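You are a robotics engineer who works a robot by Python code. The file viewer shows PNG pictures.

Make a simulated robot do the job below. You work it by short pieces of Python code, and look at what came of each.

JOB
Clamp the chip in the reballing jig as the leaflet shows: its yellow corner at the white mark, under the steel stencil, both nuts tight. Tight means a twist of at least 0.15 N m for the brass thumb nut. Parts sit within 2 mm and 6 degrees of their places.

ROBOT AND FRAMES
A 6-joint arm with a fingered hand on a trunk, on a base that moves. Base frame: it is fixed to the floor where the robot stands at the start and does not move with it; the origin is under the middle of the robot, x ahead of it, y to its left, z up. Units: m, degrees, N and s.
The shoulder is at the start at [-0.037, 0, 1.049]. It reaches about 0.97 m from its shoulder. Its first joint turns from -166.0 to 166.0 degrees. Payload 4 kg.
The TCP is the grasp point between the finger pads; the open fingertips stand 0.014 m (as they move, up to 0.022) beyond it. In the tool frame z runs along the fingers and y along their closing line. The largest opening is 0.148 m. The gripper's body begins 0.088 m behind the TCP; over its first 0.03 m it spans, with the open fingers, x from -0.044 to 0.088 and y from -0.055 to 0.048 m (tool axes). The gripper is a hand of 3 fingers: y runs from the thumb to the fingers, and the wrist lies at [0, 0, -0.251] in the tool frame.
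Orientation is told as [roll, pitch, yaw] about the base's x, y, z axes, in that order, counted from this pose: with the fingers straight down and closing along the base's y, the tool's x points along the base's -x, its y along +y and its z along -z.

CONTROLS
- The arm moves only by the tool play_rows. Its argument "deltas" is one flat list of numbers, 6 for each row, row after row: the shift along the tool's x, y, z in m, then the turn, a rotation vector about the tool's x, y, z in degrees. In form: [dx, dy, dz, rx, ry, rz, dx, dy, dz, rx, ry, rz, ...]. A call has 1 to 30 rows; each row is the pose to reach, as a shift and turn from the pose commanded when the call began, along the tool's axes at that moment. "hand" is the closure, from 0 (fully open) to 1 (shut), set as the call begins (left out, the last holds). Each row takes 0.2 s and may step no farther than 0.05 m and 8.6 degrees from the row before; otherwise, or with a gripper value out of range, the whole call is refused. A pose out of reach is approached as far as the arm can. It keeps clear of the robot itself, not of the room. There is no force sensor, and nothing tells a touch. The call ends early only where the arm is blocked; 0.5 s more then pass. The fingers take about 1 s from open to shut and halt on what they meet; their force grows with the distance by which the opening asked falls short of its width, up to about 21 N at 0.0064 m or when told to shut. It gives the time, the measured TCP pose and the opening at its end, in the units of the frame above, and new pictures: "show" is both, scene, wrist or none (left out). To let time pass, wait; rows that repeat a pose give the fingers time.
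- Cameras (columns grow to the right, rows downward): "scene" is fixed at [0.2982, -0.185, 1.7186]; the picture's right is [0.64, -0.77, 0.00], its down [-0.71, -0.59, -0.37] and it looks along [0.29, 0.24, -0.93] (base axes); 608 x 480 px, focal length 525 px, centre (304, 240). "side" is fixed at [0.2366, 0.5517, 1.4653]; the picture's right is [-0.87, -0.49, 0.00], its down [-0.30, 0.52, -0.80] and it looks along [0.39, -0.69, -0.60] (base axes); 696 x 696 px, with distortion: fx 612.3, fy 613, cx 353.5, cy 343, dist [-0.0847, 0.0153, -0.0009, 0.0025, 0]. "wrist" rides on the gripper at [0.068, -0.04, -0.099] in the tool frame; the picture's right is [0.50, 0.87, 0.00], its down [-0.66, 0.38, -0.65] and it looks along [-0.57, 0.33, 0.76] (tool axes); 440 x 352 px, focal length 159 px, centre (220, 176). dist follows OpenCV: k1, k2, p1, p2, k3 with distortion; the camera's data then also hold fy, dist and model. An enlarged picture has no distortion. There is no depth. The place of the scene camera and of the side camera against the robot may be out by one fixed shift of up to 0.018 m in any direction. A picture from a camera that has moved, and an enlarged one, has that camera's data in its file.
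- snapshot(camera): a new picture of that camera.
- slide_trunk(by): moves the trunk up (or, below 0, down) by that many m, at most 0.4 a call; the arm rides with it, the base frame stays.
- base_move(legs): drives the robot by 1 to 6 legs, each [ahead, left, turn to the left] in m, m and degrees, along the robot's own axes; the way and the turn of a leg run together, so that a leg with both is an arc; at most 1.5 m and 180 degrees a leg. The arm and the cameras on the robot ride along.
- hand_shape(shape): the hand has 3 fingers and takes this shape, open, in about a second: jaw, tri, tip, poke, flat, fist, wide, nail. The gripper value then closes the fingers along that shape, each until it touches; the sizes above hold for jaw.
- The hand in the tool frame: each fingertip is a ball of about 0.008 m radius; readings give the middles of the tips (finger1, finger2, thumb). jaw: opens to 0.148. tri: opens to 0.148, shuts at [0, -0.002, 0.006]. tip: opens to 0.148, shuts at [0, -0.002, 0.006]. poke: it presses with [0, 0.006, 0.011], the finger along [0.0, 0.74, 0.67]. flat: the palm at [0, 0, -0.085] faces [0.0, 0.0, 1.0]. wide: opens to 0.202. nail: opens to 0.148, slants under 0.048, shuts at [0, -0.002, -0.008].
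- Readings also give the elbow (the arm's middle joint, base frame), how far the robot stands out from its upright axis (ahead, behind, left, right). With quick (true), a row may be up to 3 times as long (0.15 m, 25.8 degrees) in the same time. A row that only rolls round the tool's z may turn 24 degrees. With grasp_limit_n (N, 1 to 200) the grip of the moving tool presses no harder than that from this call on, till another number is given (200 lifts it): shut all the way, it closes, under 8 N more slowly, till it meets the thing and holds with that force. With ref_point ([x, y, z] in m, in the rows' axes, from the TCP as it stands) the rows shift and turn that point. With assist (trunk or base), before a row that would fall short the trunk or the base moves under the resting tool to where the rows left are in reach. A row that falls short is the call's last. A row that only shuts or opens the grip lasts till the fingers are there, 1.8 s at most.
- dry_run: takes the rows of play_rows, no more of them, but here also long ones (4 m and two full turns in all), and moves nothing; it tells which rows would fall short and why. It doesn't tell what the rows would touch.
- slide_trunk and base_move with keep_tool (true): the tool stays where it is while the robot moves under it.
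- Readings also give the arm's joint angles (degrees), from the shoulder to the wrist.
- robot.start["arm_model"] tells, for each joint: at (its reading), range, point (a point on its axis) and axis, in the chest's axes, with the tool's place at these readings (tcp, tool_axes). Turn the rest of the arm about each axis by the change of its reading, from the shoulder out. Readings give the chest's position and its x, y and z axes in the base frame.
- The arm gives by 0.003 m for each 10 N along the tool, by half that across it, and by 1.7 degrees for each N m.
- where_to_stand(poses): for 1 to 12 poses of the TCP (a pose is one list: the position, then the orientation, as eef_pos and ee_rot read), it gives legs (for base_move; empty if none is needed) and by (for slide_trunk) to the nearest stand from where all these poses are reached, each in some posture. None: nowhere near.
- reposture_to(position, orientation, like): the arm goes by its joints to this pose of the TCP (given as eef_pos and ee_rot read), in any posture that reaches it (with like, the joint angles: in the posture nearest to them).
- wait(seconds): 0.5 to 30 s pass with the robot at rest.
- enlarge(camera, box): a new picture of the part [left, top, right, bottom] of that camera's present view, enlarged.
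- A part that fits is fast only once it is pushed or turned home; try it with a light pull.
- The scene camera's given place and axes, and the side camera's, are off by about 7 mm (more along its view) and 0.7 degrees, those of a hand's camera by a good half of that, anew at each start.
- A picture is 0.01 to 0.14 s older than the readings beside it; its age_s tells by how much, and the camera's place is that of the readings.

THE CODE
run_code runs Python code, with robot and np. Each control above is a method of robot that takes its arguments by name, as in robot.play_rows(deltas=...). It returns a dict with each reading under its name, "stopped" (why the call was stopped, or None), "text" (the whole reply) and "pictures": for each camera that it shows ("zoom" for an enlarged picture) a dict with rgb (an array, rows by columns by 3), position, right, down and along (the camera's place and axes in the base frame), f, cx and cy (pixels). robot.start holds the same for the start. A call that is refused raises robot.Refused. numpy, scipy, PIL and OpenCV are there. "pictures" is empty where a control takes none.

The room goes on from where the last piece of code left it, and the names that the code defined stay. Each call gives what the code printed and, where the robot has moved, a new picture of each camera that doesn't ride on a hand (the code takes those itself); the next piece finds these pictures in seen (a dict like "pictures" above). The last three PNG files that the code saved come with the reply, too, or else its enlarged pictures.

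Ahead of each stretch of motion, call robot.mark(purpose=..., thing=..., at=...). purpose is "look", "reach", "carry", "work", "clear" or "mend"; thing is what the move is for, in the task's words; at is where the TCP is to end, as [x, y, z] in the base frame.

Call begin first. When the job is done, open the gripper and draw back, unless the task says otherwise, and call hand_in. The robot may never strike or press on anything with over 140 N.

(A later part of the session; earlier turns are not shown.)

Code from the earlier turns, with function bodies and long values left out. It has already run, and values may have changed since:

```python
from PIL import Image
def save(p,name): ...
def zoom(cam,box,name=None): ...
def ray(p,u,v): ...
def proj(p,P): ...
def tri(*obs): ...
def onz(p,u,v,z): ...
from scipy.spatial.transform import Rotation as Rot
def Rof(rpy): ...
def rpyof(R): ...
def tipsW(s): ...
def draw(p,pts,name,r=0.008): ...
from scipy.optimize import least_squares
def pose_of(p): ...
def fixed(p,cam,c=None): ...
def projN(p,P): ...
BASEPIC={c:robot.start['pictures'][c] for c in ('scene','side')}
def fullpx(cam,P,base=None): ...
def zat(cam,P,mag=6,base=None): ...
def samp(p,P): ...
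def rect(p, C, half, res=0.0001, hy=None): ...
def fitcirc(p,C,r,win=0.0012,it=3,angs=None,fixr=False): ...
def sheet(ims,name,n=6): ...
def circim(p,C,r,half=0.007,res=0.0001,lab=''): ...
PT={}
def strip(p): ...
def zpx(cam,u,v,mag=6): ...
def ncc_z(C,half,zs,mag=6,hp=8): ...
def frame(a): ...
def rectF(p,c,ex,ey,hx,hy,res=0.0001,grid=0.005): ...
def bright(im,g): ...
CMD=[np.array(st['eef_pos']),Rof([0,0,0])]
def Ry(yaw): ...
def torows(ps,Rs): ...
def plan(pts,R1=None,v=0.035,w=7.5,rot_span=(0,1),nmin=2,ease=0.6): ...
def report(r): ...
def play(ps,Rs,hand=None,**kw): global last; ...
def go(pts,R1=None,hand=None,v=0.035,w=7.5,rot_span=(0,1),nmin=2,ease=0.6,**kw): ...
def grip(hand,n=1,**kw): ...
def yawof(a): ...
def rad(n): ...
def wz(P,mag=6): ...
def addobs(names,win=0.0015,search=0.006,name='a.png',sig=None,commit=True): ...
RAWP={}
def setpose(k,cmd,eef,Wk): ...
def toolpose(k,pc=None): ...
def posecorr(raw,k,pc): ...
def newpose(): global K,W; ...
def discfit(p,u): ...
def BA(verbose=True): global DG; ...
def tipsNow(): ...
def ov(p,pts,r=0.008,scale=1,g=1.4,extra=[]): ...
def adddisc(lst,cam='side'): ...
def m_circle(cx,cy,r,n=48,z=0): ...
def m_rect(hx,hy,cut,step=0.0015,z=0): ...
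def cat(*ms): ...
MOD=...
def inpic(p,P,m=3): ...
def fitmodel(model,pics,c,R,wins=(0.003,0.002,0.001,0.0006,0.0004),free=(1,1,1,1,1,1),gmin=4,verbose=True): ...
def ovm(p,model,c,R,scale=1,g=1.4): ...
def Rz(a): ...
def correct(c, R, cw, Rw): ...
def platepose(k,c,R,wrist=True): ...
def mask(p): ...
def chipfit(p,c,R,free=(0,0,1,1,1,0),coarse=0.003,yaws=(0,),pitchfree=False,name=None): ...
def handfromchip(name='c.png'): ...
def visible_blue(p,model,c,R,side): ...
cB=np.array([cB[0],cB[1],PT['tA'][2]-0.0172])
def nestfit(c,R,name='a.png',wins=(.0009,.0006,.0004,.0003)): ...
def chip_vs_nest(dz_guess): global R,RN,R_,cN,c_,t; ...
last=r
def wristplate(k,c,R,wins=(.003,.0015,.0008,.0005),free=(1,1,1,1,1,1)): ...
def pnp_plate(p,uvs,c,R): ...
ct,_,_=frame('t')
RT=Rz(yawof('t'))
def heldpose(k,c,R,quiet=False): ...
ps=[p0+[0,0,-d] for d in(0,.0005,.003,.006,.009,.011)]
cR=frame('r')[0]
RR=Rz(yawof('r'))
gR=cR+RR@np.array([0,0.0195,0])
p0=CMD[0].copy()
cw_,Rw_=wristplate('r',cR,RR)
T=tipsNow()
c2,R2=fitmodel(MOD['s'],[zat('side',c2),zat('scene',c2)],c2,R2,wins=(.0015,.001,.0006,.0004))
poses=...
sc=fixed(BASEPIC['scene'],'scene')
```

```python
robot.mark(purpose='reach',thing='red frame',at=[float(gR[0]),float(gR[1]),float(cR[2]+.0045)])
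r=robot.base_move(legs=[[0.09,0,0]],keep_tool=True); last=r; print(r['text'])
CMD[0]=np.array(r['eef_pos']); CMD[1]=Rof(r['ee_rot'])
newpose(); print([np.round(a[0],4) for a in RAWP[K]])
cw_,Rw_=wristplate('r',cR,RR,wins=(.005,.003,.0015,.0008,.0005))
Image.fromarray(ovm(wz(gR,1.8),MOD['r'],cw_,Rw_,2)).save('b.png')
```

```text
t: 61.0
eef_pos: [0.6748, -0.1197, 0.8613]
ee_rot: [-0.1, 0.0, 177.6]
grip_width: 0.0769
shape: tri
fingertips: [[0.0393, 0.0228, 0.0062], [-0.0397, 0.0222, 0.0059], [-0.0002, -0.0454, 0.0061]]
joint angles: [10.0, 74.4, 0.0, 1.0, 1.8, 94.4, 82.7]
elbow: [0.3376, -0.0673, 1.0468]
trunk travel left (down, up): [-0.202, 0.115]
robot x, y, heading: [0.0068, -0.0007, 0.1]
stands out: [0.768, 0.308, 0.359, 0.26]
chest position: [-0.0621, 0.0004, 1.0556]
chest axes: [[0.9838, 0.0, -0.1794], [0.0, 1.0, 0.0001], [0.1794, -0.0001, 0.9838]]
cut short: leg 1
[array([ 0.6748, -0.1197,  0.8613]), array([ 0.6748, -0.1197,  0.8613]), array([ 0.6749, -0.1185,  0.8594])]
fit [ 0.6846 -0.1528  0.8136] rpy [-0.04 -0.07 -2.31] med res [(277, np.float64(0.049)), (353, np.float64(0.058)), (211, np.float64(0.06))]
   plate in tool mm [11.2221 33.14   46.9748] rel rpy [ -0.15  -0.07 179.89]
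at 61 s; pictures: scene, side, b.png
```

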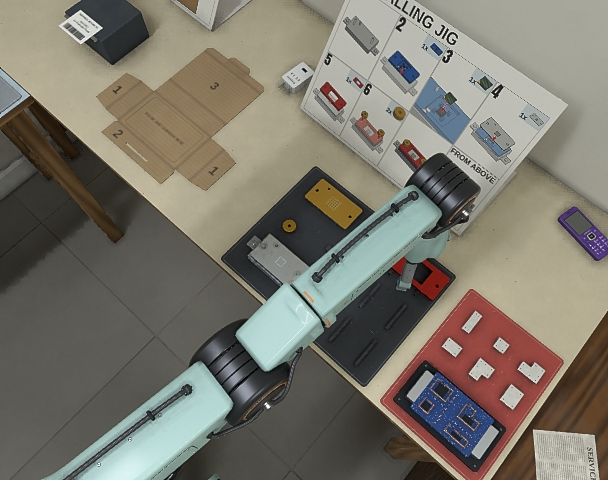

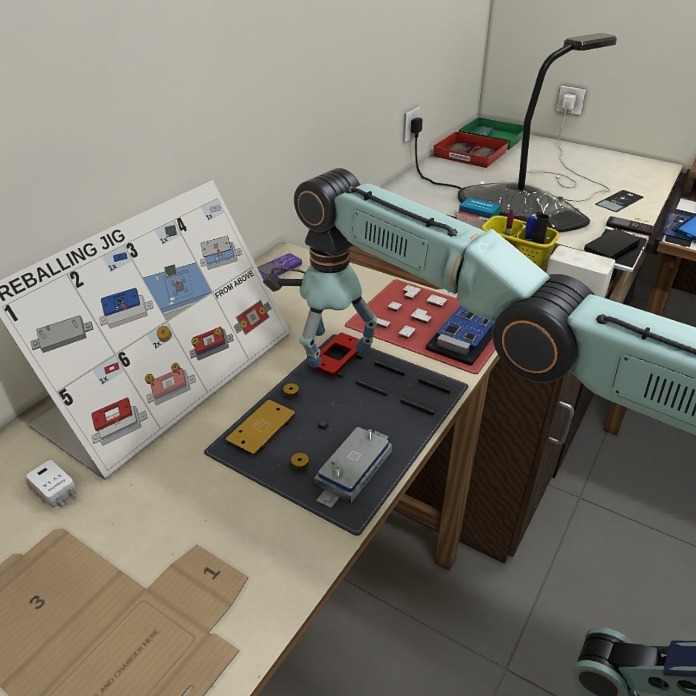

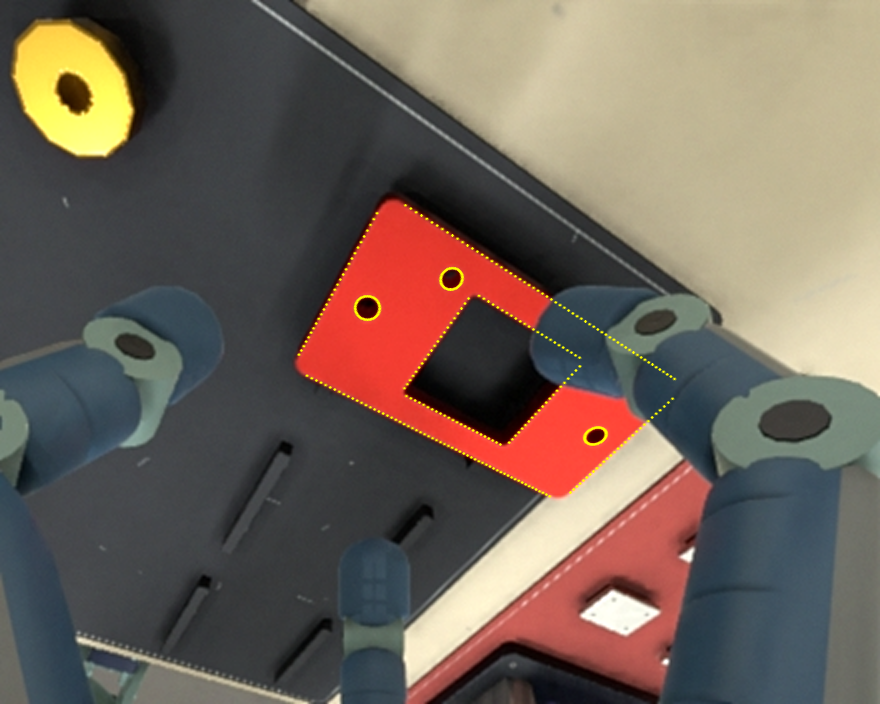

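```python
print(robot.dry_run(deltas=[0]*6)['text']); print(tipsNow())
robot.mark(purpose='mend',thing='red frame',at=[float(gR[0]),float(gR[1]),0.858])
r=go([[0.600,-0.131,0.860]],Ry(-180+yawof('r')),v=0.02,ease=0.9)
if not r['stopped'] and abs(r['eef_pos'][0]-0.6)<0.01:
    r=robot.base_move(legs=[[0.085,0,0]]); last=r; print(r['text'])
    print(robot.dry_run(deltas=[0]*6)['text'])
    CMD[0]=np.array(r['eef_pos']); CMD[1]=Rof(r['ee_rot'])
    newpose(); print([np.round(a[0],4) for a in RAWP[K]]); print(tipsNow())
    cw_,Rw_=wristplate('r',cR,RR,wins=(.005,.003,.0015,.0008,.0005))
    Image.fromarray(ovm(wz(gR,1.8),MOD['r'],cw_,Rw_,2)).save('b.png')
```

```text
every row is in reach
fingertips at the last pose, as now bent (base frame): [[0.713, -0.145, 0.856], [0.633, -0.141, 0.855], [0.676, -0.074, 0.856]]
[[ 0.7131 -0.1437  0.8544]
 [ 0.6342 -0.1398  0.8547]
 [ 0.6765 -0.0739  0.8547]]
t 61.7 pos [0.6731, -0.1211, 0.8615] rot [-0.1, 0.0, 177.6] w 0.0769 stopped None | meas-cmd mm [73.1  9.9  1.5] deg [ 0.1 -0.  -0.1]
   tips [[0.0393, 0.0228, 0.0062], [-0.0397, 0.0222, 0.0059], [-0.0002, -0.0454, 0.0061]] j [10.0, 74.4, 0.0, 1.1, 1.9, 94.4, 82.7]
at 62 s; pictures: scene, side
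```

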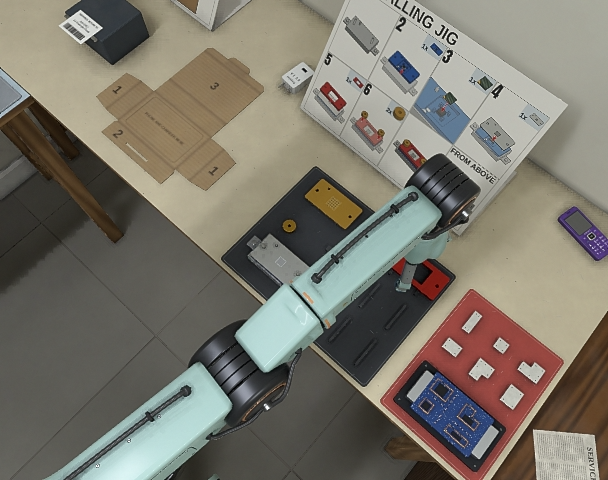

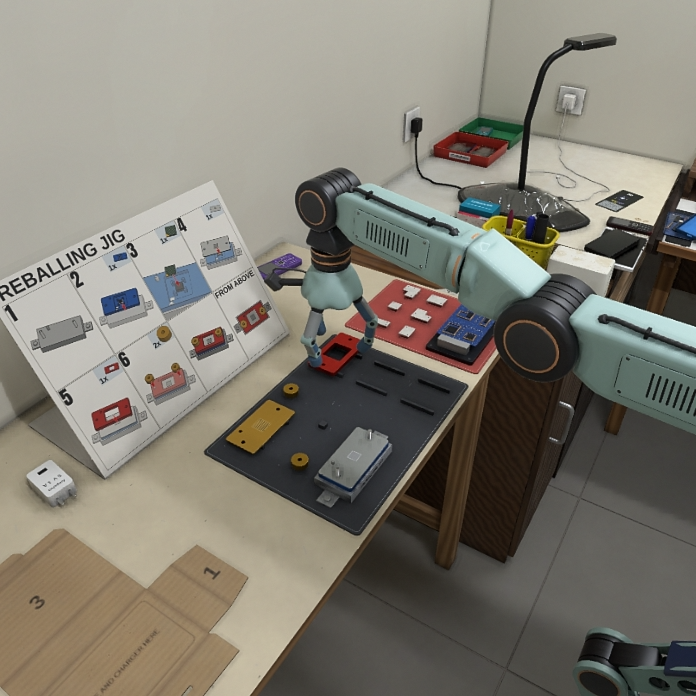

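```python
print(last['text'])
AM=robot.start['arm_model']
def fk(q,rd):
    R=np.eye(3);t=np.zeros(3)
    for i in range(7):
        ax=np.array(AM['axis'][i],float)
        if not ax.any(): continue
        Ri=Rot.from_rotvec(ax/np.linalg.norm(ax)*np.radians(q[i]-AM['at'][i])).as_matrix(); pt=np.array(AM['point'][i])
        t=t+R@(pt-Ri@pt); R=R@Ri
    C=np.array(rd['chest axes']).T
    return np.array(rd['chest position'])+C@(R@np.array(AM['tcp'])+t), C@R@np.array(AM['tool_axes']).T
q0=np.array(last['joint angles']); print(fk(q0,last)[0],rpyof(fk(q0,last)[1]))
tp=np.array([0.600,-0.131,0.866]); tR=Ry(-180+yawof('r'))
def ik(tp,tR,q):
    def f(x):
        p,R=fk(np.insert(x,2,0),last); return np.r_[(p-tp)*10,Rot.from_matrix(R@tR.T).as_rotvec()]
    return np.insert(least_squares(f,np.delete(q,2)).x,2,0)
q1=ik(tp,tR,np.array([11,45,0,62,2.4,63,83.])); print(q1)
for s in np.linspace(0,1,9): p,R=fk(q0+(q1-q0)*s,last); print(p,rpyof(R).round(1))
```

```text
t: 61.7
eef_pos: [0.6731, -0.1211, 0.8615]
ee_rot: [-0.1, 0.0, 177.6]
grip_width: 0.0769
shape: tri
fingertips: [[0.0393, 0.0228, 0.0062], [-0.0397, 0.0222, 0.0059], [-0.0002, -0.0454, 0.0061]]
joint angles: [10.0, 74.4, 0.0, 1.1, 1.9, 94.4, 82.7]
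elbow: [0.3381, -0.0663, 1.0484]
out of reach, approached as far as the arm can: row 1 (row 1: joint 3 at its end (1 is at the shoulder); short by 0.006 m and 0.0 degrees)
joints allow a turn about the tool's z of: [90.0, -250.0]
trunk travel left (down, up): [-0.202, 0.115]
robot x, y, heading: [0.0065, -0.0007, 0.1]
stands out: [0.766, 0.308, 0.359, 0.26]
chest position: [-0.065, 0.0003, 1.0553]
chest axes: [[0.984, 0.0, -0.1782], [0.0, 1.0, 0.0], [0.1782, 0.0, 0.984]]
[ 0.6722 -0.12    0.8615] [ -0.1237  -0.0001 177.5962]
[12.0802 43.6505  0.     63.522   2.4016 62.8042 79.3031]
[ 0.6722 -0.12    0.8615] [ -0.1  -0.  177.6]
[ 0.6746 -0.1235  0.8631] [ -0.1   0.  177.6]
[ 0.6736 -0.1264  0.8644] [ -0.2   0.  177.7]
[ 0.6694 -0.1288  0.8654] [ -0.2   0.  177.7]
[ 0.6619 -0.1306  0.8661] [ -0.2   0.  177.7]
[ 0.6511 -0.1317  0.8665] [ -0.1   0.  177.7]
[ 0.6372 -0.1322  0.8666] [ -0.1   0.  177.7]
[ 0.6201 -0.132   0.8664] [ -0.1   0.  177.7]
[ 0.6   -0.131  0.866] [  0.   -0.  177.7]
at 62 s; pictures: none, as the robot has not moved
```

```python
r=robot.reposture_to(position=[float(x) for x in tp],orientation=[0,0,float(180+yawof('r'))],like=[float(x) for x in q1]); last=r; print(r['text'])
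CMD[0]=tp.copy(); CMD[1]=tR.copy(); report(r)
if not r['stopped'] and abs(r['eef_pos'][0]-0.6)<0.01:
    robot.mark(purpose='reach',thing='red frame',at=[float(gR[0]),float(gR[1]),float(cR[2]+.0045)])
    r=robot.base_move(legs=[[0.085,0,0]]); last=r; print(r['text'])
    print(robot.dry_run(deltas=[0]*6)['text'])
    CMD[0]=np.array(r['eef_pos']); CMD[1]=Rof(r['ee_rot'])
    newpose(); print([np.round(a[0],4) for a in RAWP[K]]); print(tipsNow())
    cw_,Rw_=wristplate('r',cR,RR,wins=(.005,.003,.0015,.0008,.0005))
    Image.fromarray(ovm(wz(gR,1.8),MOD['r'],cw_,Rw_,2)).save('b.png')
```

```text
t: 63.7
eef_pos: [0.5986, -0.1304, 0.8652]
ee_rot: [-0.1, 0.1, 177.6]
grip_width: 0.0769
shape: tri
fingertips: [[0.0393, 0.0228, 0.0062], [-0.0397, 0.0222, 0.0059], [-0.0002, -0.0454, 0.0061]]
joint angles: [12.1, 43.1, 0.0, 64.2, 2.5, 62.6, 79.3]
elbow: [0.2841, -0.0577, 1.2411]
trunk travel left (down, up): [-0.202, 0.115]
robot x, y, heading: [0.0065, -0.0007, 0.1]
stands out: [0.692, 0.309, 0.359, 0.26]
chest position: [-0.0634, 0.0003, 1.0522]
chest axes: [[0.9838, 0.0, -0.1791], [0.0, 1.0, 0.0], [0.1791, 0.0, 0.9838]]
t 63.7 pos [0.5986, -0.1304, 0.8652] rot [-0.1, 0.1, 177.6] w 0.0769 stopped None | meas-cmd mm [-1.4  0.6 -0.8] deg [ 0.1 -0.1 -0.1]
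   tips [[0.0393, 0.0228, 0.0062], [-0.0397, 0.0222, 0.0059], [-0.0002, -0.0454, 0.0061]] j [12.1, 43.1, 0.0, 64.2, 2.5, 62.6, 79.3]
t: 65.1
eef_pos: [0.6833, -0.1294, 0.8642]
ee_rot: [-0.1, 0.0, 177.7]
grip_width: 0.0769
shape: tri
fingertips: [[0.0393, 0.0228, 0.0062], [-0.0397, 0.0222, 0.0059], [-0.0002, -0.0454, 0.0061]]
joint angles: [12.1, 43.2, 0.0, 63.9, 2.5, 62.8, 79.4]
elbow: [0.3651, -0.0607, 1.2425]
trunk travel left (down, up): [-0.199, 0.118]
robot x, y, heading: [0.0898, 0.0006, 0.4]
stands out: [0.694, 0.309, 0.359, 0.26]
chest position: [0.02, -0.0002, 1.054]
chest axes: [[0.9837, 0.0019, -0.1798], [-0.0019, 1.0, 0.0], [0.1798, 0.0003, 0.9837]]
every row is in reach
fingertips at the last pose, as now bent (base frame): [[0.722, -0.154, 0.86], [0.642, -0.151, 0.86], [0.685, -0.084, 0.86]]
[array([ 0.6833, -0.1294,  0.8642]), array([ 0.6833, -0.1294,  0.8642]), array([ 0.6832, -0.1307,  0.8641])]
[[ 0.7216 -0.1542  0.8579]
 [ 0.6427 -0.1504  0.8583]
 [ 0.6849 -0.0844  0.8581]]
fit [ 0.6846 -0.154   0.8123] rpy [-0.07 -0.07 -2.28] med res [(288, np.float64(0.023)), (390, np.float64(0.044)), (258, np.float64(0.055))]
   plate in tool mm [ 2.3017 24.1782 51.807 ] rel rpy [ -0.17  -0.12 179.99]
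at 65 s; pictures: scene, side, b.png
```

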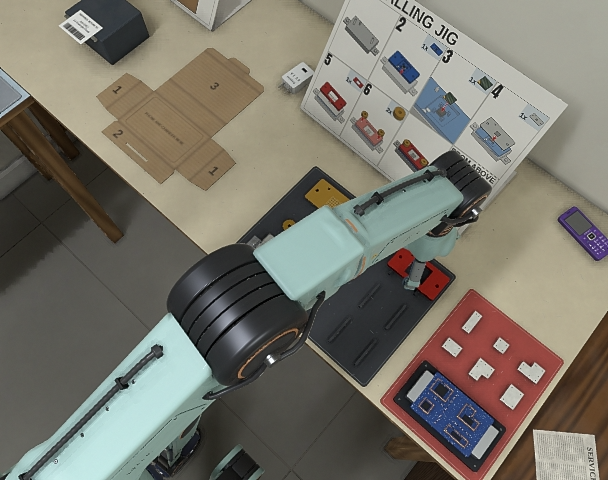

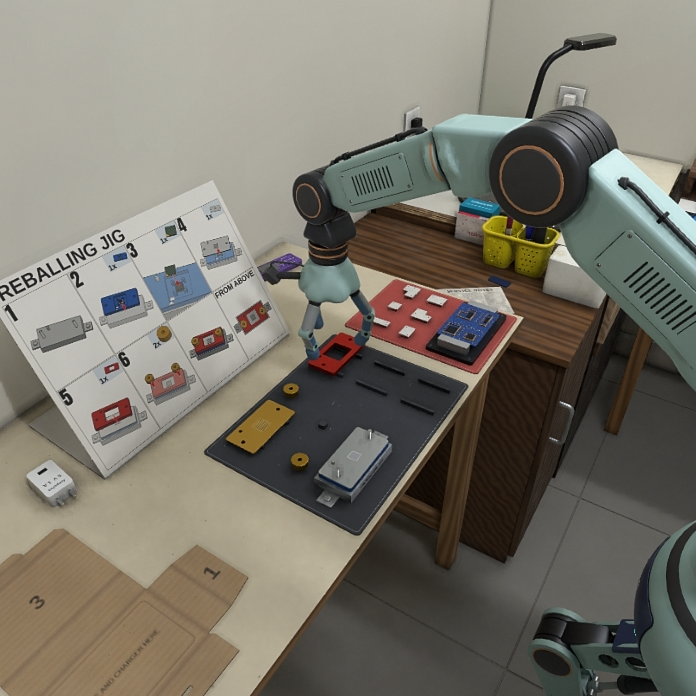

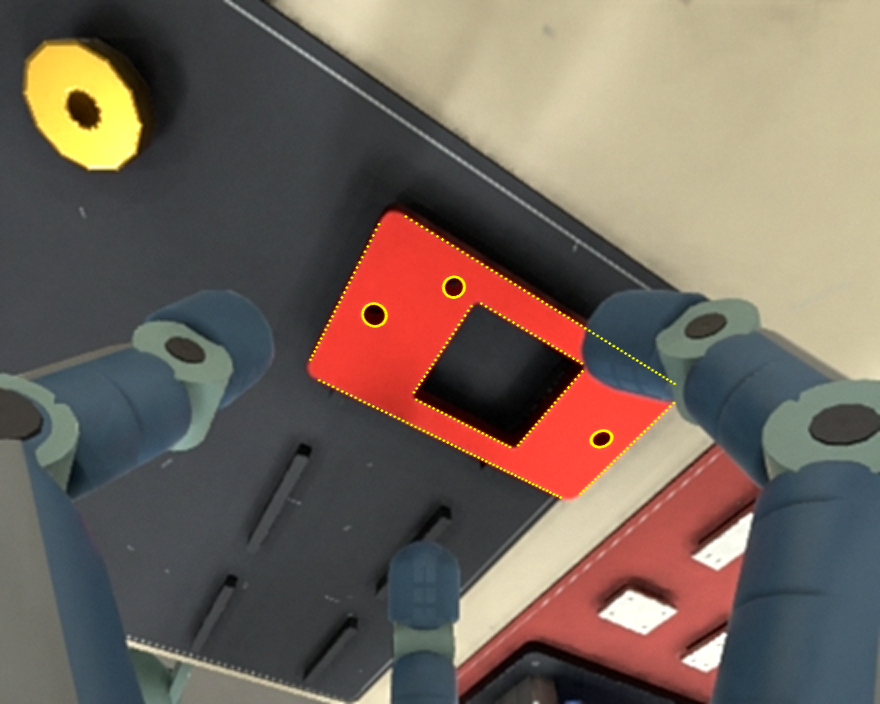

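```python
CMD[0][2]=0.8660; CMD[1]=Ry(177.7)
t,R=toolpose(K); want=cw_+RR@np.array([0,0.0205,0.0036]); mv=want-t; print(mv*1e3)
p1=CMD[0]+mv
r=go([p1+[0,0,0.022],p1],Ry(180+yawof('r')),v=0.014,ease=0.9)
newpose(); cw_,Rw_=wristplate('r',cR,RR); t,R=toolpose(K); rel=R.T@(cw_-t)
if abs(rel[0])<0.003 and abs(rel[1]-.0205)<.003 and rel[2]<0.0068:
    r=grip(1-0.054/0.148,grasp_limit_n=10)
    newpose(); cw_,Rw_=wristplate('r',cw_,Rw_)
T=tipsNow(); print((T-cw_)@Rw_*1e3)
Image.fromarray(ov(zat('side',cw_+[0,0,.01],6),T)).save('a.png')
Image.fromarray(ovm(wz(cw_,2),MOD['r'],cw_,Rw_,2,g=1.1)).save('b.png')
```

```text
[  2.1133  -3.676  -48.2508]
t 66.4 pos [0.6861, -0.1338, 0.8173] rot [-0.1, 0.0, 177.7] w 0.0769 stopped None | meas-cmd mm [ 0.6867 -0.724  -0.4492] deg [ 0.1 -0.  -0. ]
   tips [[0.0393, 0.0228, 0.0062], [-0.0397, 0.0222, 0.0059], [-0.0002, -0.0454, 0.0061]] j [12.3, 47.4, 0.0, 64.1, 2.6, 58.5, 79.0]
fit [ 0.6852 -0.1534  0.8139] rpy [-0.07 -0.11 -2.3 ] med res [(248, np.float64(0.054)), (363, np.float64(0.054)), (218, np.float64(0.049))]
   plate in tool mm [ 0.3206 19.733   3.4104] rel rpy [  -0.14   -0.12 -179.98]
t 67.5 pos [0.6862, -0.1335, 0.817] rot [-0.1, 0.0, 177.7] w 0.0583 stopped None | meas-cmd mm [ 0.7867 -0.424  -0.7492] deg [ 0.1 -0.  -0. ]
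   tips [[0.0316, 0.0161, 0.0043], [-0.0316, 0.0165, 0.0047], [-0.0004, -0.0341, 0.0052]] j [12.2, 47.4, 0.0, 64.1, 2.6, 58.4, 79.0]
fit [ 0.6849 -0.1516  0.8148] rpy [ 1.09 -0.47 -2.66] med res [(135, np.float64(0.058)), (195, np.float64(0.044)), (134, np.float64(0.029))]
   plate in tool mm [-0.1319 18.09    2.3478] rel rpy [   1.02   -0.49 -179.63]
[[ 31.7008   2.1577  -2.2567]
 [-31.4964   1.3467  -2.1126]
 [ -0.6333  52.1281  -3.7763]]
at 68 s; pictures: scene, side, a.png, b.png
```

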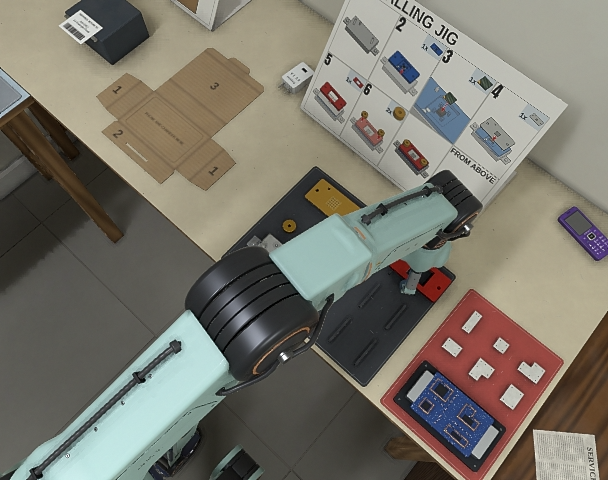

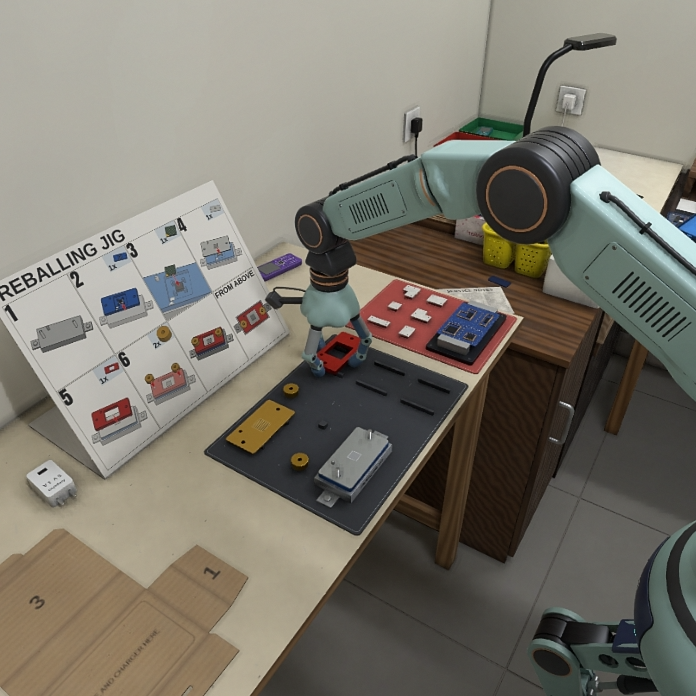

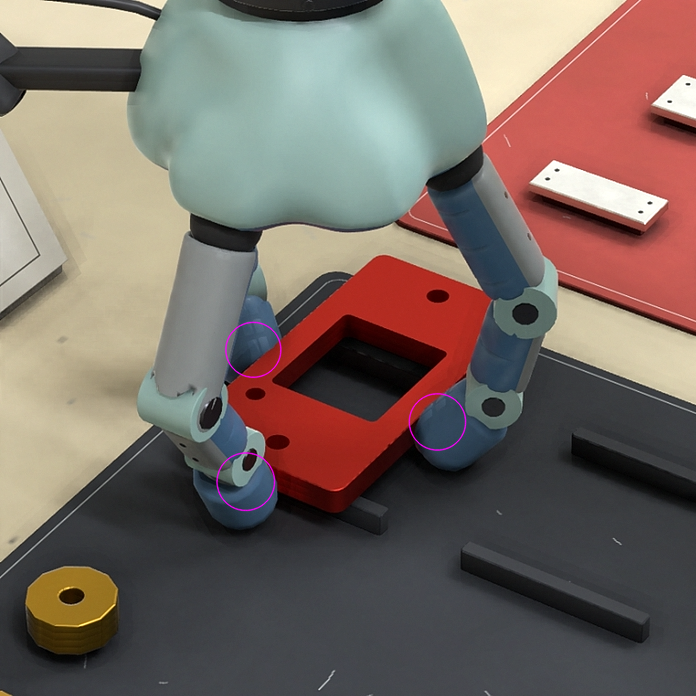

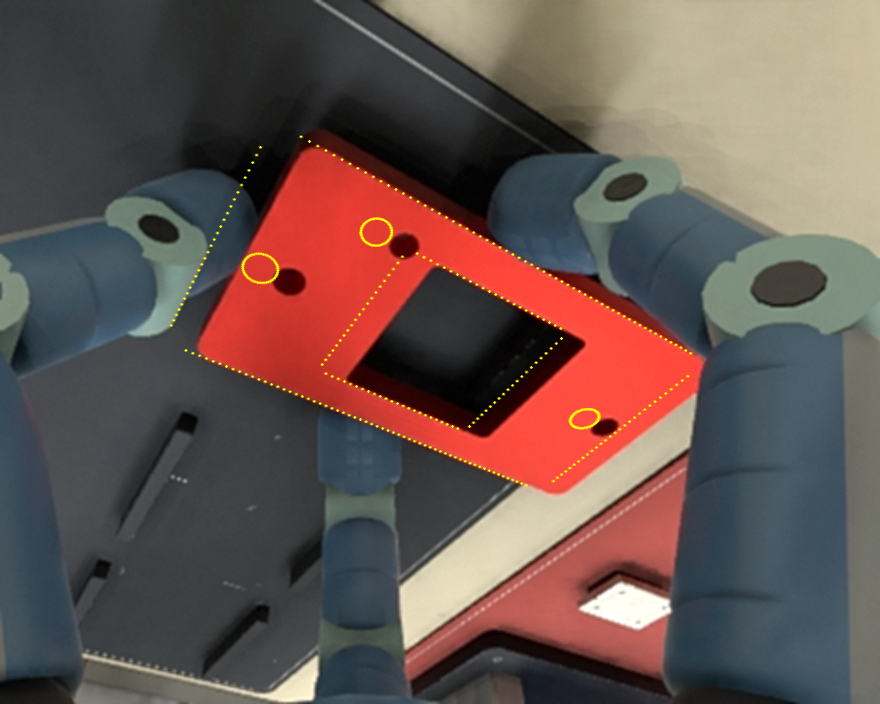

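```python
pa=zat('side',cw_+[0,0,.01],6); pb=wz(cw_,2)
c1,R1=pnp_plate([pb],[{'A':(290/2,282/2),'P':(404.5/2,245.5/2),'B':(604/2,427/2)}],cR+[0,-.005,0],RR)
cw_,Rw_=wristplate('r',c1,R1,wins=(.002,.001,.0006,.0004))
print((T-cw_)@Rw_*1e3)
Image.fromarray(ovm(pb,MOD['r'],cw_,Rw_,2,g=1.1)).save('b.png')
```

```text
pnp res [ 0.  0.  0. -0.  0. -0.]
fit [ 0.6844 -0.1579  0.8143] rpy [ 0.86 -0.15 -2.45] med res [(254, np.float64(0.04)), (369, np.float64(0.041)), (240, np.float64(0.041))]
   plate in tool mm [-0.356  24.4675  2.8102] rel rpy [   0.79   -0.16 -179.83]
[[ 31.9262   8.4416  -1.6966]
 [-31.2732   7.8471  -1.9104]
 [ -0.2283  58.5284  -3.1987]]
at 68 s; pictures: b.png
```

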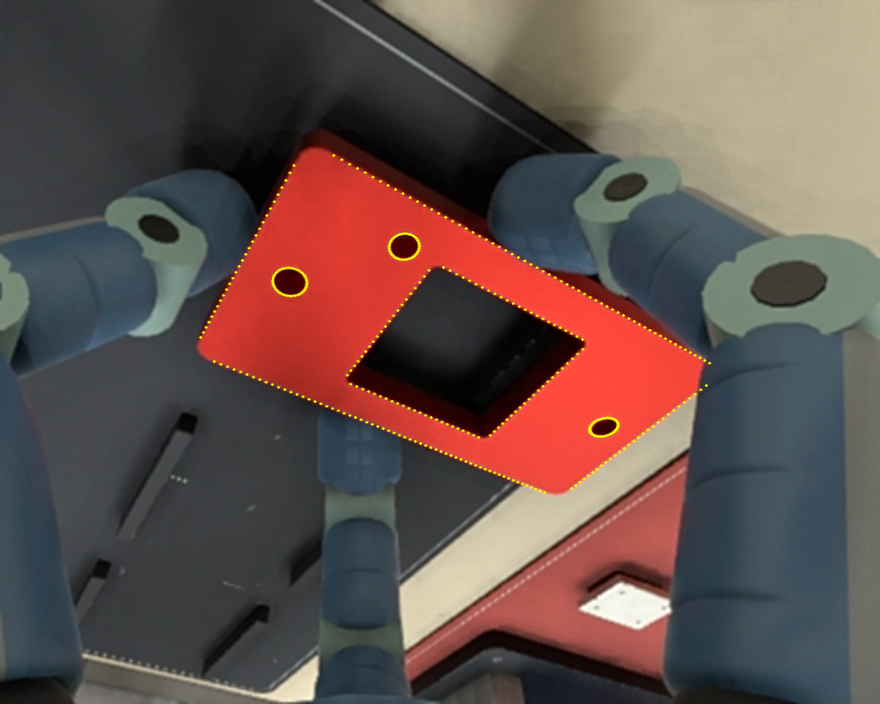

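```python
t,R=toolpose(K); inh_c=R.T@(cw_-t); inh_R=R.T@Rw_
robot.mark(purpose='carry',thing='red frame',at=[float(ct[0]),float(ct[1]+.024),0.835])
r=go([CMD[0]+[0,0,0.012]],v=0.006)
newpose(); t,R=toolpose(K); c1,R1=wristplate('r',t+R@inh_c,R@inh_R); rel=R.T@(c1-t)
Image.fromarray(ovm(wz(c1,2),MOD['r'],c1,R1,2,g=1.1)).save('c.png')
pchk=wz(c1+R1@np.array([0,.042,0])); _,rr_,res_=fitcirc(pchk,c1+R1@np.array([0,.042,0]),.0033,win=.0006); print(rr_,res_)
if np.linalg.norm(rel-inh_c)<0.002 and res_<0.06:
    cw=ct+[0,0,0.008+0.005]
    p,Rn=correct(c1+[0,0,.0003],R1,cw,RT); print(p,rpyof(Rn))
    p0=CMD[0].copy()
    r=go([p0+[-0.004,0.008,0.014],p0+[-0.05,0.06,0.034],[p[0]+.015,p[1]-0.03,p[2]+0.008],p],Rn,v=0.025)
    newpose(); c2,R2=heldpose('r',cw,RT)
    Image.fromarray(ovm(wz(c2,2),MOD['r'],c2,R2,2,g=1.1)).save('c.png')
```

```text
t 68.6 pos [0.6853, -0.1334, 0.8303] rot [-0.1, 0.0, 177.7] w 0.0575 stopped None | meas-cmd mm [-0.1133 -0.324   0.5508] deg [ 0.1 -0.  -0. ]
   tips [[0.0318, 0.0182, 0.0047], [-0.0318, 0.0182, 0.0056], [0.0003, -0.0338, 0.0049]] j [12.3, 46.4, 0.0, 63.9, 2.7, 59.7, 79.0]
fit [ 0.684  -0.159   0.8263] rpy [ 1.39 -0.22 -2.01] med res [(255, np.float64(0.056)), (370, np.float64(0.056)), (237, np.float64(0.052))]
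   plate in tool mm [-0.2871 25.6496  3.3667] rel rpy [  1.3   -0.2  179.71]
0.003330474520529365 0.017003158426193196
[0.537  0.0752 0.8543] [  1.3894  -0.2122 177.388 ]
t 72.0 pos [0.5365, 0.0751, 0.8546] rot [1.2, -0.6, 177.7] w 0.0572 stopped None | meas-cmd mm [-0.5311 -0.0833  0.3096] deg [0.21 0.38 0.31]
   tips [[0.0314, 0.0195, 0.0048], [-0.0317, 0.0187, 0.0049], [0.0003, -0.0338, 0.0049]] j [-9.5, 23.4, 0.0, 104.8, -4.0, 42.5, 104.8]
fit [0.5356 0.0484 0.8514] rpy [-0.32  0.35 -2.22] med res [(257, np.float64(0.068)), (373, np.float64(0.044)), (241, np.float64(0.041))]
   plate in tool mm [-0.2871 26.2394  3.3363] rel rpy [  0.91  -0.12 179.82]
fit [0.5356 0.0492 0.8517] rpy [-0.32  0.35 -2.22] med res [(335, np.float64(0.079)), (235, np.float64(0.042))]
  hole-stud tA [ 0.0046  0.0636 12.7247]
  hole-stud tB [ 0.1389 -0.1415 13.1724]
at 72 s; pictures: scene, side, b.png, a.png, c.png
```

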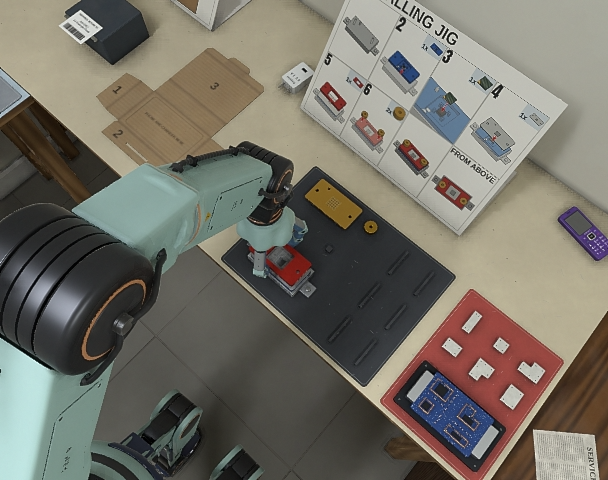

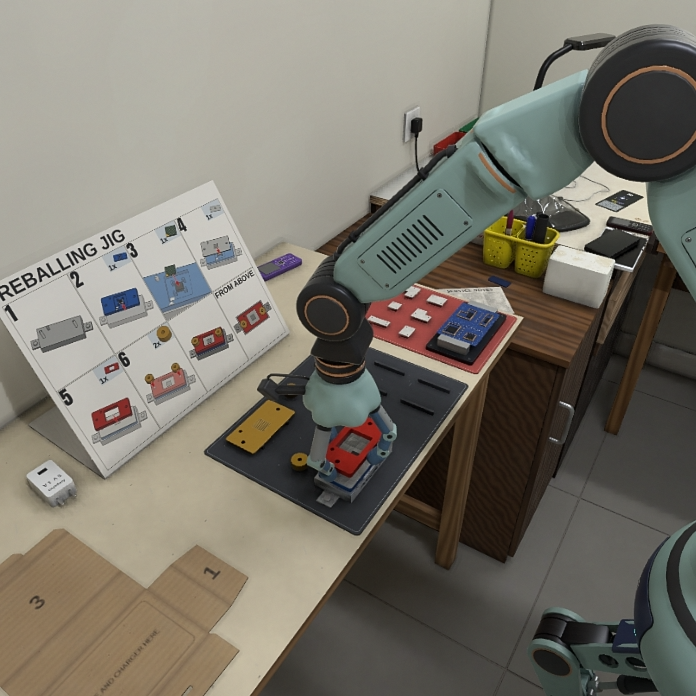

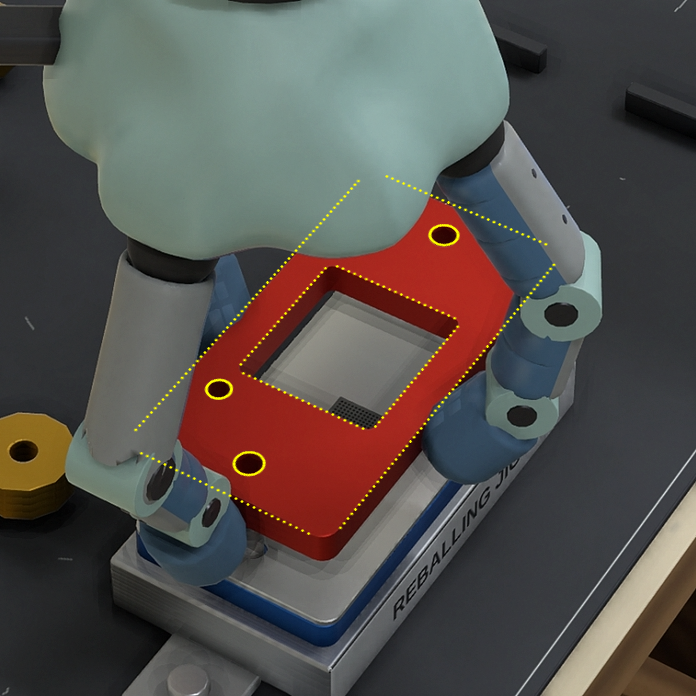

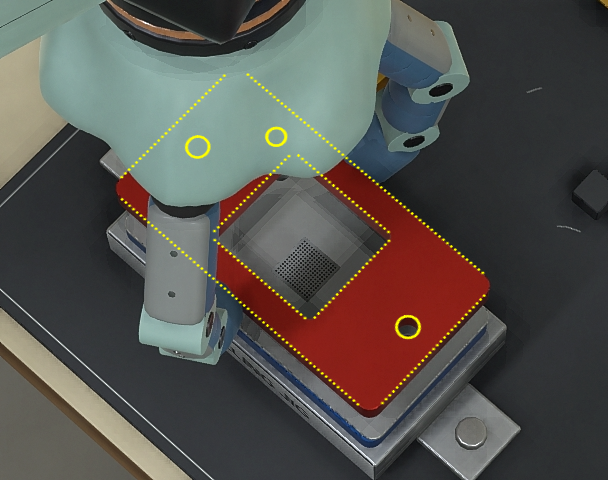

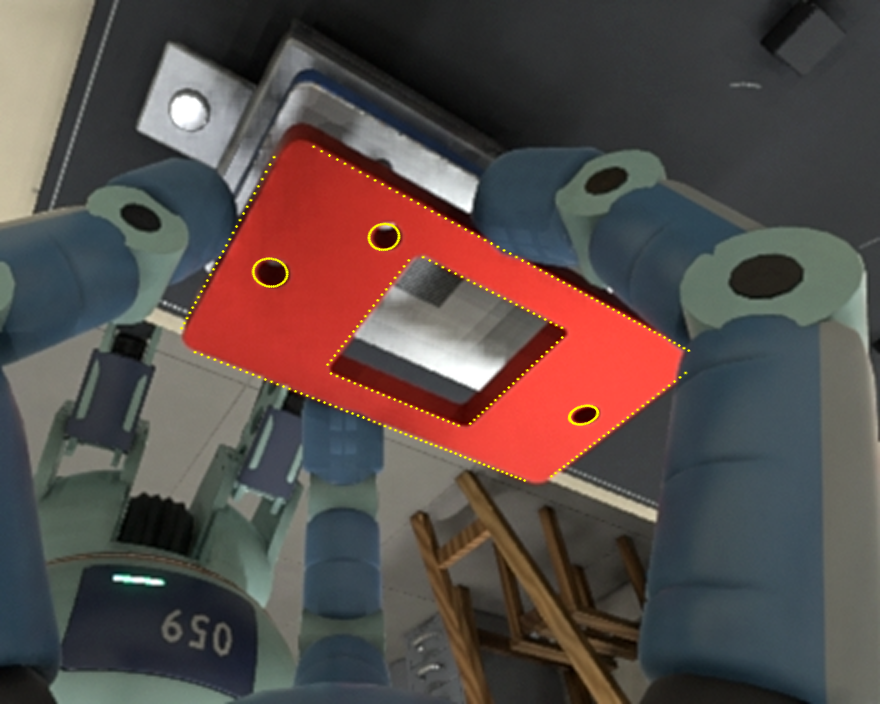

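```python
p0=CMD[0].copy(); ps=[p0+[0,0,-d] for d in(.0015,.004,.0065,.009,.012,.015,.0175,.019)]
r=play(ps,[CMD[1]]*len(ps))
newpose(); t,R=toolpose(K); c2,R2=heldpose('r',c2+[0,0,-.0185],R2)
Image.fromarray(ovm(wz(c2,2),MOD['r'],c2,R2,2,g=1.1)).save('c.png')
```

```text
t 74.1 pos [0.5369, 0.0755, 0.8359] rot [1.5, -0.3, 177.2] w 0.0568 stopped None | meas-cmd mm [-0.1311  0.3167  0.6096] deg [-0.11  0.09 -0.19]
   tips [[0.0314, 0.0195, 0.0048], [-0.0317, 0.0187, 0.0049], [0.0003, -0.0338, 0.0049]] j [-9.6, 25.3, 0.0, 105.2, -4.8, 39.9, 106.1]
fit [0.5359 0.0492 0.8327] rpy [-0.08  0.29 -2.32] med res [(260, np.float64(0.042)), (358, np.float64(0.04)), (234, np.float64(0.038))]
   plate in tool mm [-0.4151 26.3389  3.5246] rel rpy [  1.35   0.03 179.54]
fit [0.5358 0.049  0.8331] rpy [-0.08  0.29 -2.32] med res [(317, np.float64(0.077)), (236, np.float64(0.076))]
  hole-stud tA [ 0.3474 -0.0912 -5.6494]
  hole-stud tB [ 0.329  -0.2915 -5.5437]
at 74 s; pictures: scene, side, b.png, a.png, c.png
```

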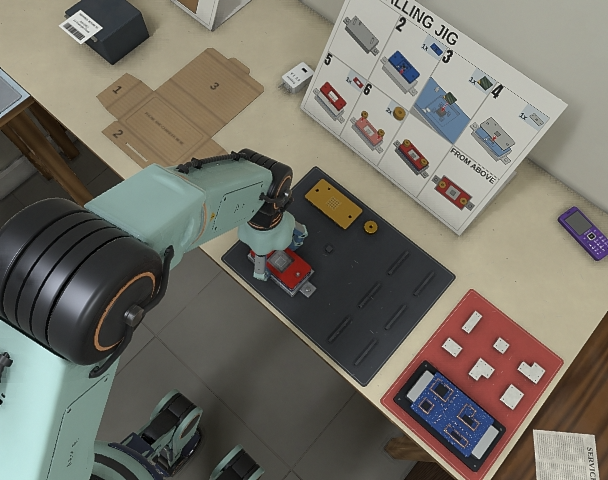

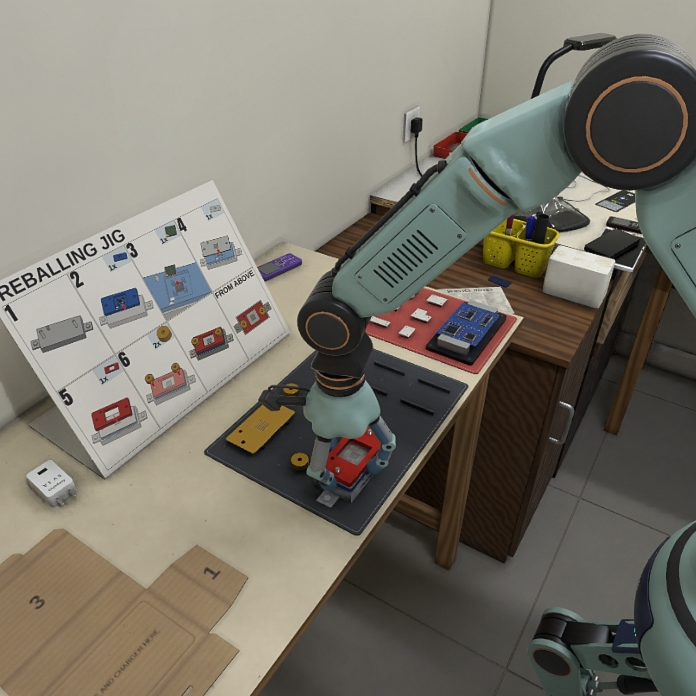

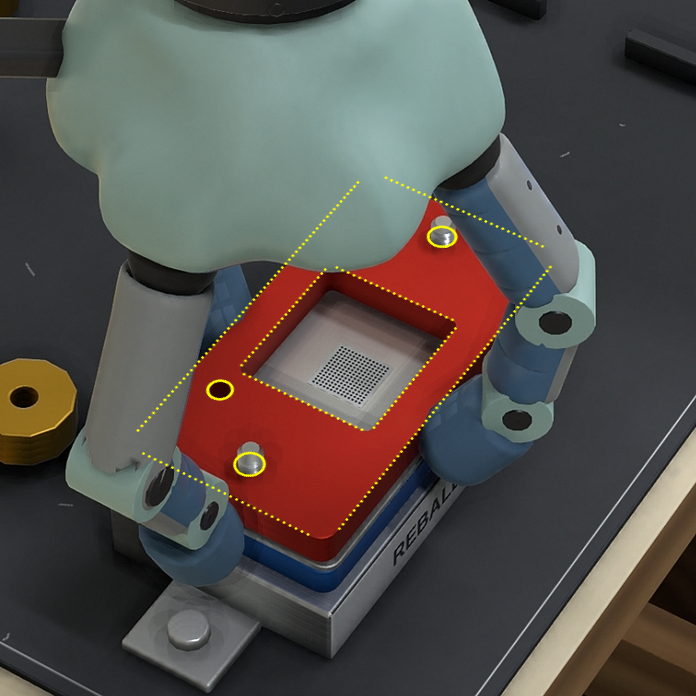

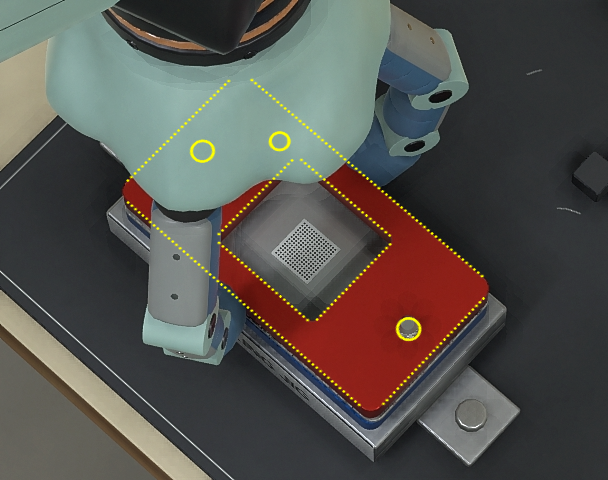

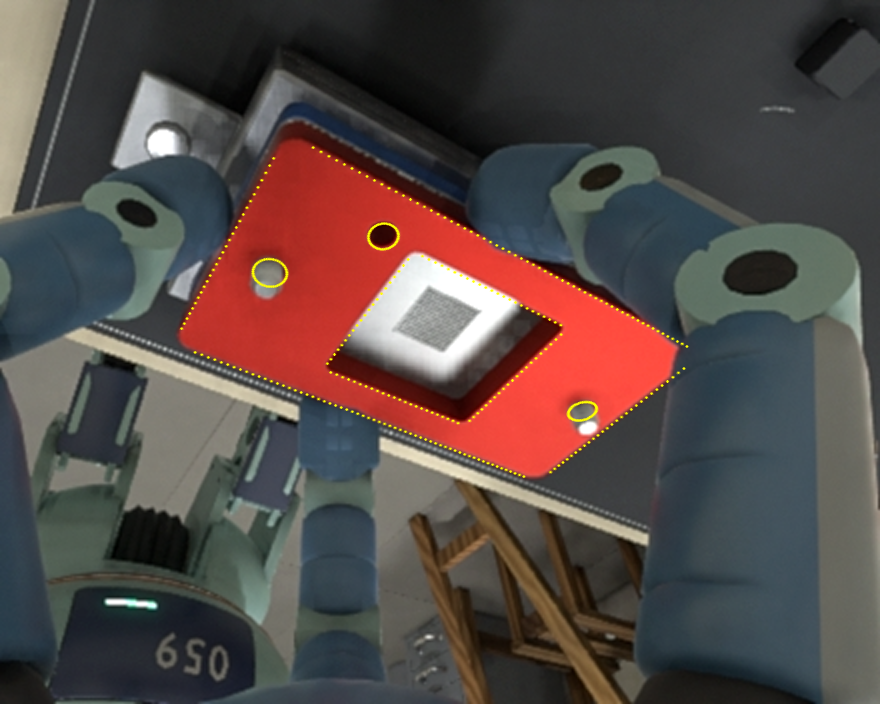

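```python
r=go([CMD[0]+[-0.0002,0,-0.0018]],nmin=2)
robot.mark(purpose='clear',thing='red frame',at=[float(x) for x in CMD[0]+[0,0,.03]])
r=grip(1-0.074/0.148,grasp_limit_n=200)
n1=PT['n1'].copy()
p0=CMD[0].copy()
r=go([p0+[0,0,0.018],p0+[0.012,0.002,0.031]],Ry(-177),v=0.012,ease=0.3,rot_span=(.5,1))
robot.mark(purpose='reach',thing='brass thumb nut',at=[float(n1[0]),float(n1[1]),float(n1[2]+.005)])
r=go([[0.585,0.083,0.864],[n1[0],n1[1],0.850]],Ry(-145),hand=1-0.040/0.148,v=0.014,rot_span=(0,.85))
newpose(); T=tipsNow()
cF,RF=fitmodel(MOD['r'],[zat('side',c2),zat('scene',c2)],c2+[0,0,-.002],R2,wins=(.0015,.001,.0006,.0004))
Image.fromarray(ov(zat('side',n1+[-.02,0,.02],5),T)).save('a.png')
Image.fromarray(ov(wz(n1+[0,0,.02],2),T,scale=2)).save('b.png')
```

```text
t 74.8 pos [0.5368, 0.0745, 0.8344] rot [1.5, -0.2, 177.2] w 0.0568 stopped None | meas-cmd mm [-0.0311 -0.6833  0.9096] deg [-0.11 -0.01 -0.19]
   tips [[0.0314, 0.0195, 0.0048], [-0.0317, 0.0187, 0.0049], [0.0003, -0.0338, 0.0049]] j [-9.6, 25.5, 0.0, 105.3, -4.9, 39.6, 106.2]
t 75.8 pos [0.5368, 0.0745, 0.8344] rot [1.5, -0.2, 177.2] w 0.074 stopped None | meas-cmd mm [-0.0311 -0.6833  0.9096] deg [-0.11 -0.01 -0.19]
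   tips [[0.0394, 0.0223, 0.006], [-0.0387, 0.0235, 0.006], [0.0001, -0.0437, 0.0052]] j [-9.6, 25.5, 0.0, 105.3, -4.9, 39.6, 106.2]
t 77.1 pos [0.549, 0.0787, 0.8635] rot [-0.4, 0.0, -177.0] w 0.0749 stopped None | meas-cmd mm [ 0.1689  1.5167 -0.9904] deg [ 0.4   0.02 -0.  ]
   tips [[0.0394, 0.0223, 0.006], [-0.0387, 0.0235, 0.006], [0.0, -0.045, 0.0049]] j [-8.9, 23.6, 0.0, 102.6, -2.0, 43.6, 97.3]
t 79.0 pos [0.6041, 0.0842, 0.8497] rot [0.2, 0.2, -145.1] w 0.0402 stopped None | meas-cmd mm [ 0.8754 -1.3801 -0.3   ] deg [-0.05 -0.28 -0.1 ]
   tips [[0.024, 0.0138, 0.0063], [-0.0235, 0.0147, 0.0054], [0.0, -0.0283, 0.0066]] j [-8.9, 31.5, 0.0, 90.0, -2.1, 48.1, 65.3]
fit [0.5358 0.0488 0.8312] rpy [ 0.02 -0.13 -2.51] med res [(405, np.float64(0.072)), (400, np.float64(0.043))]
at 79 s; pictures: scene, side, a.png, b.png
```

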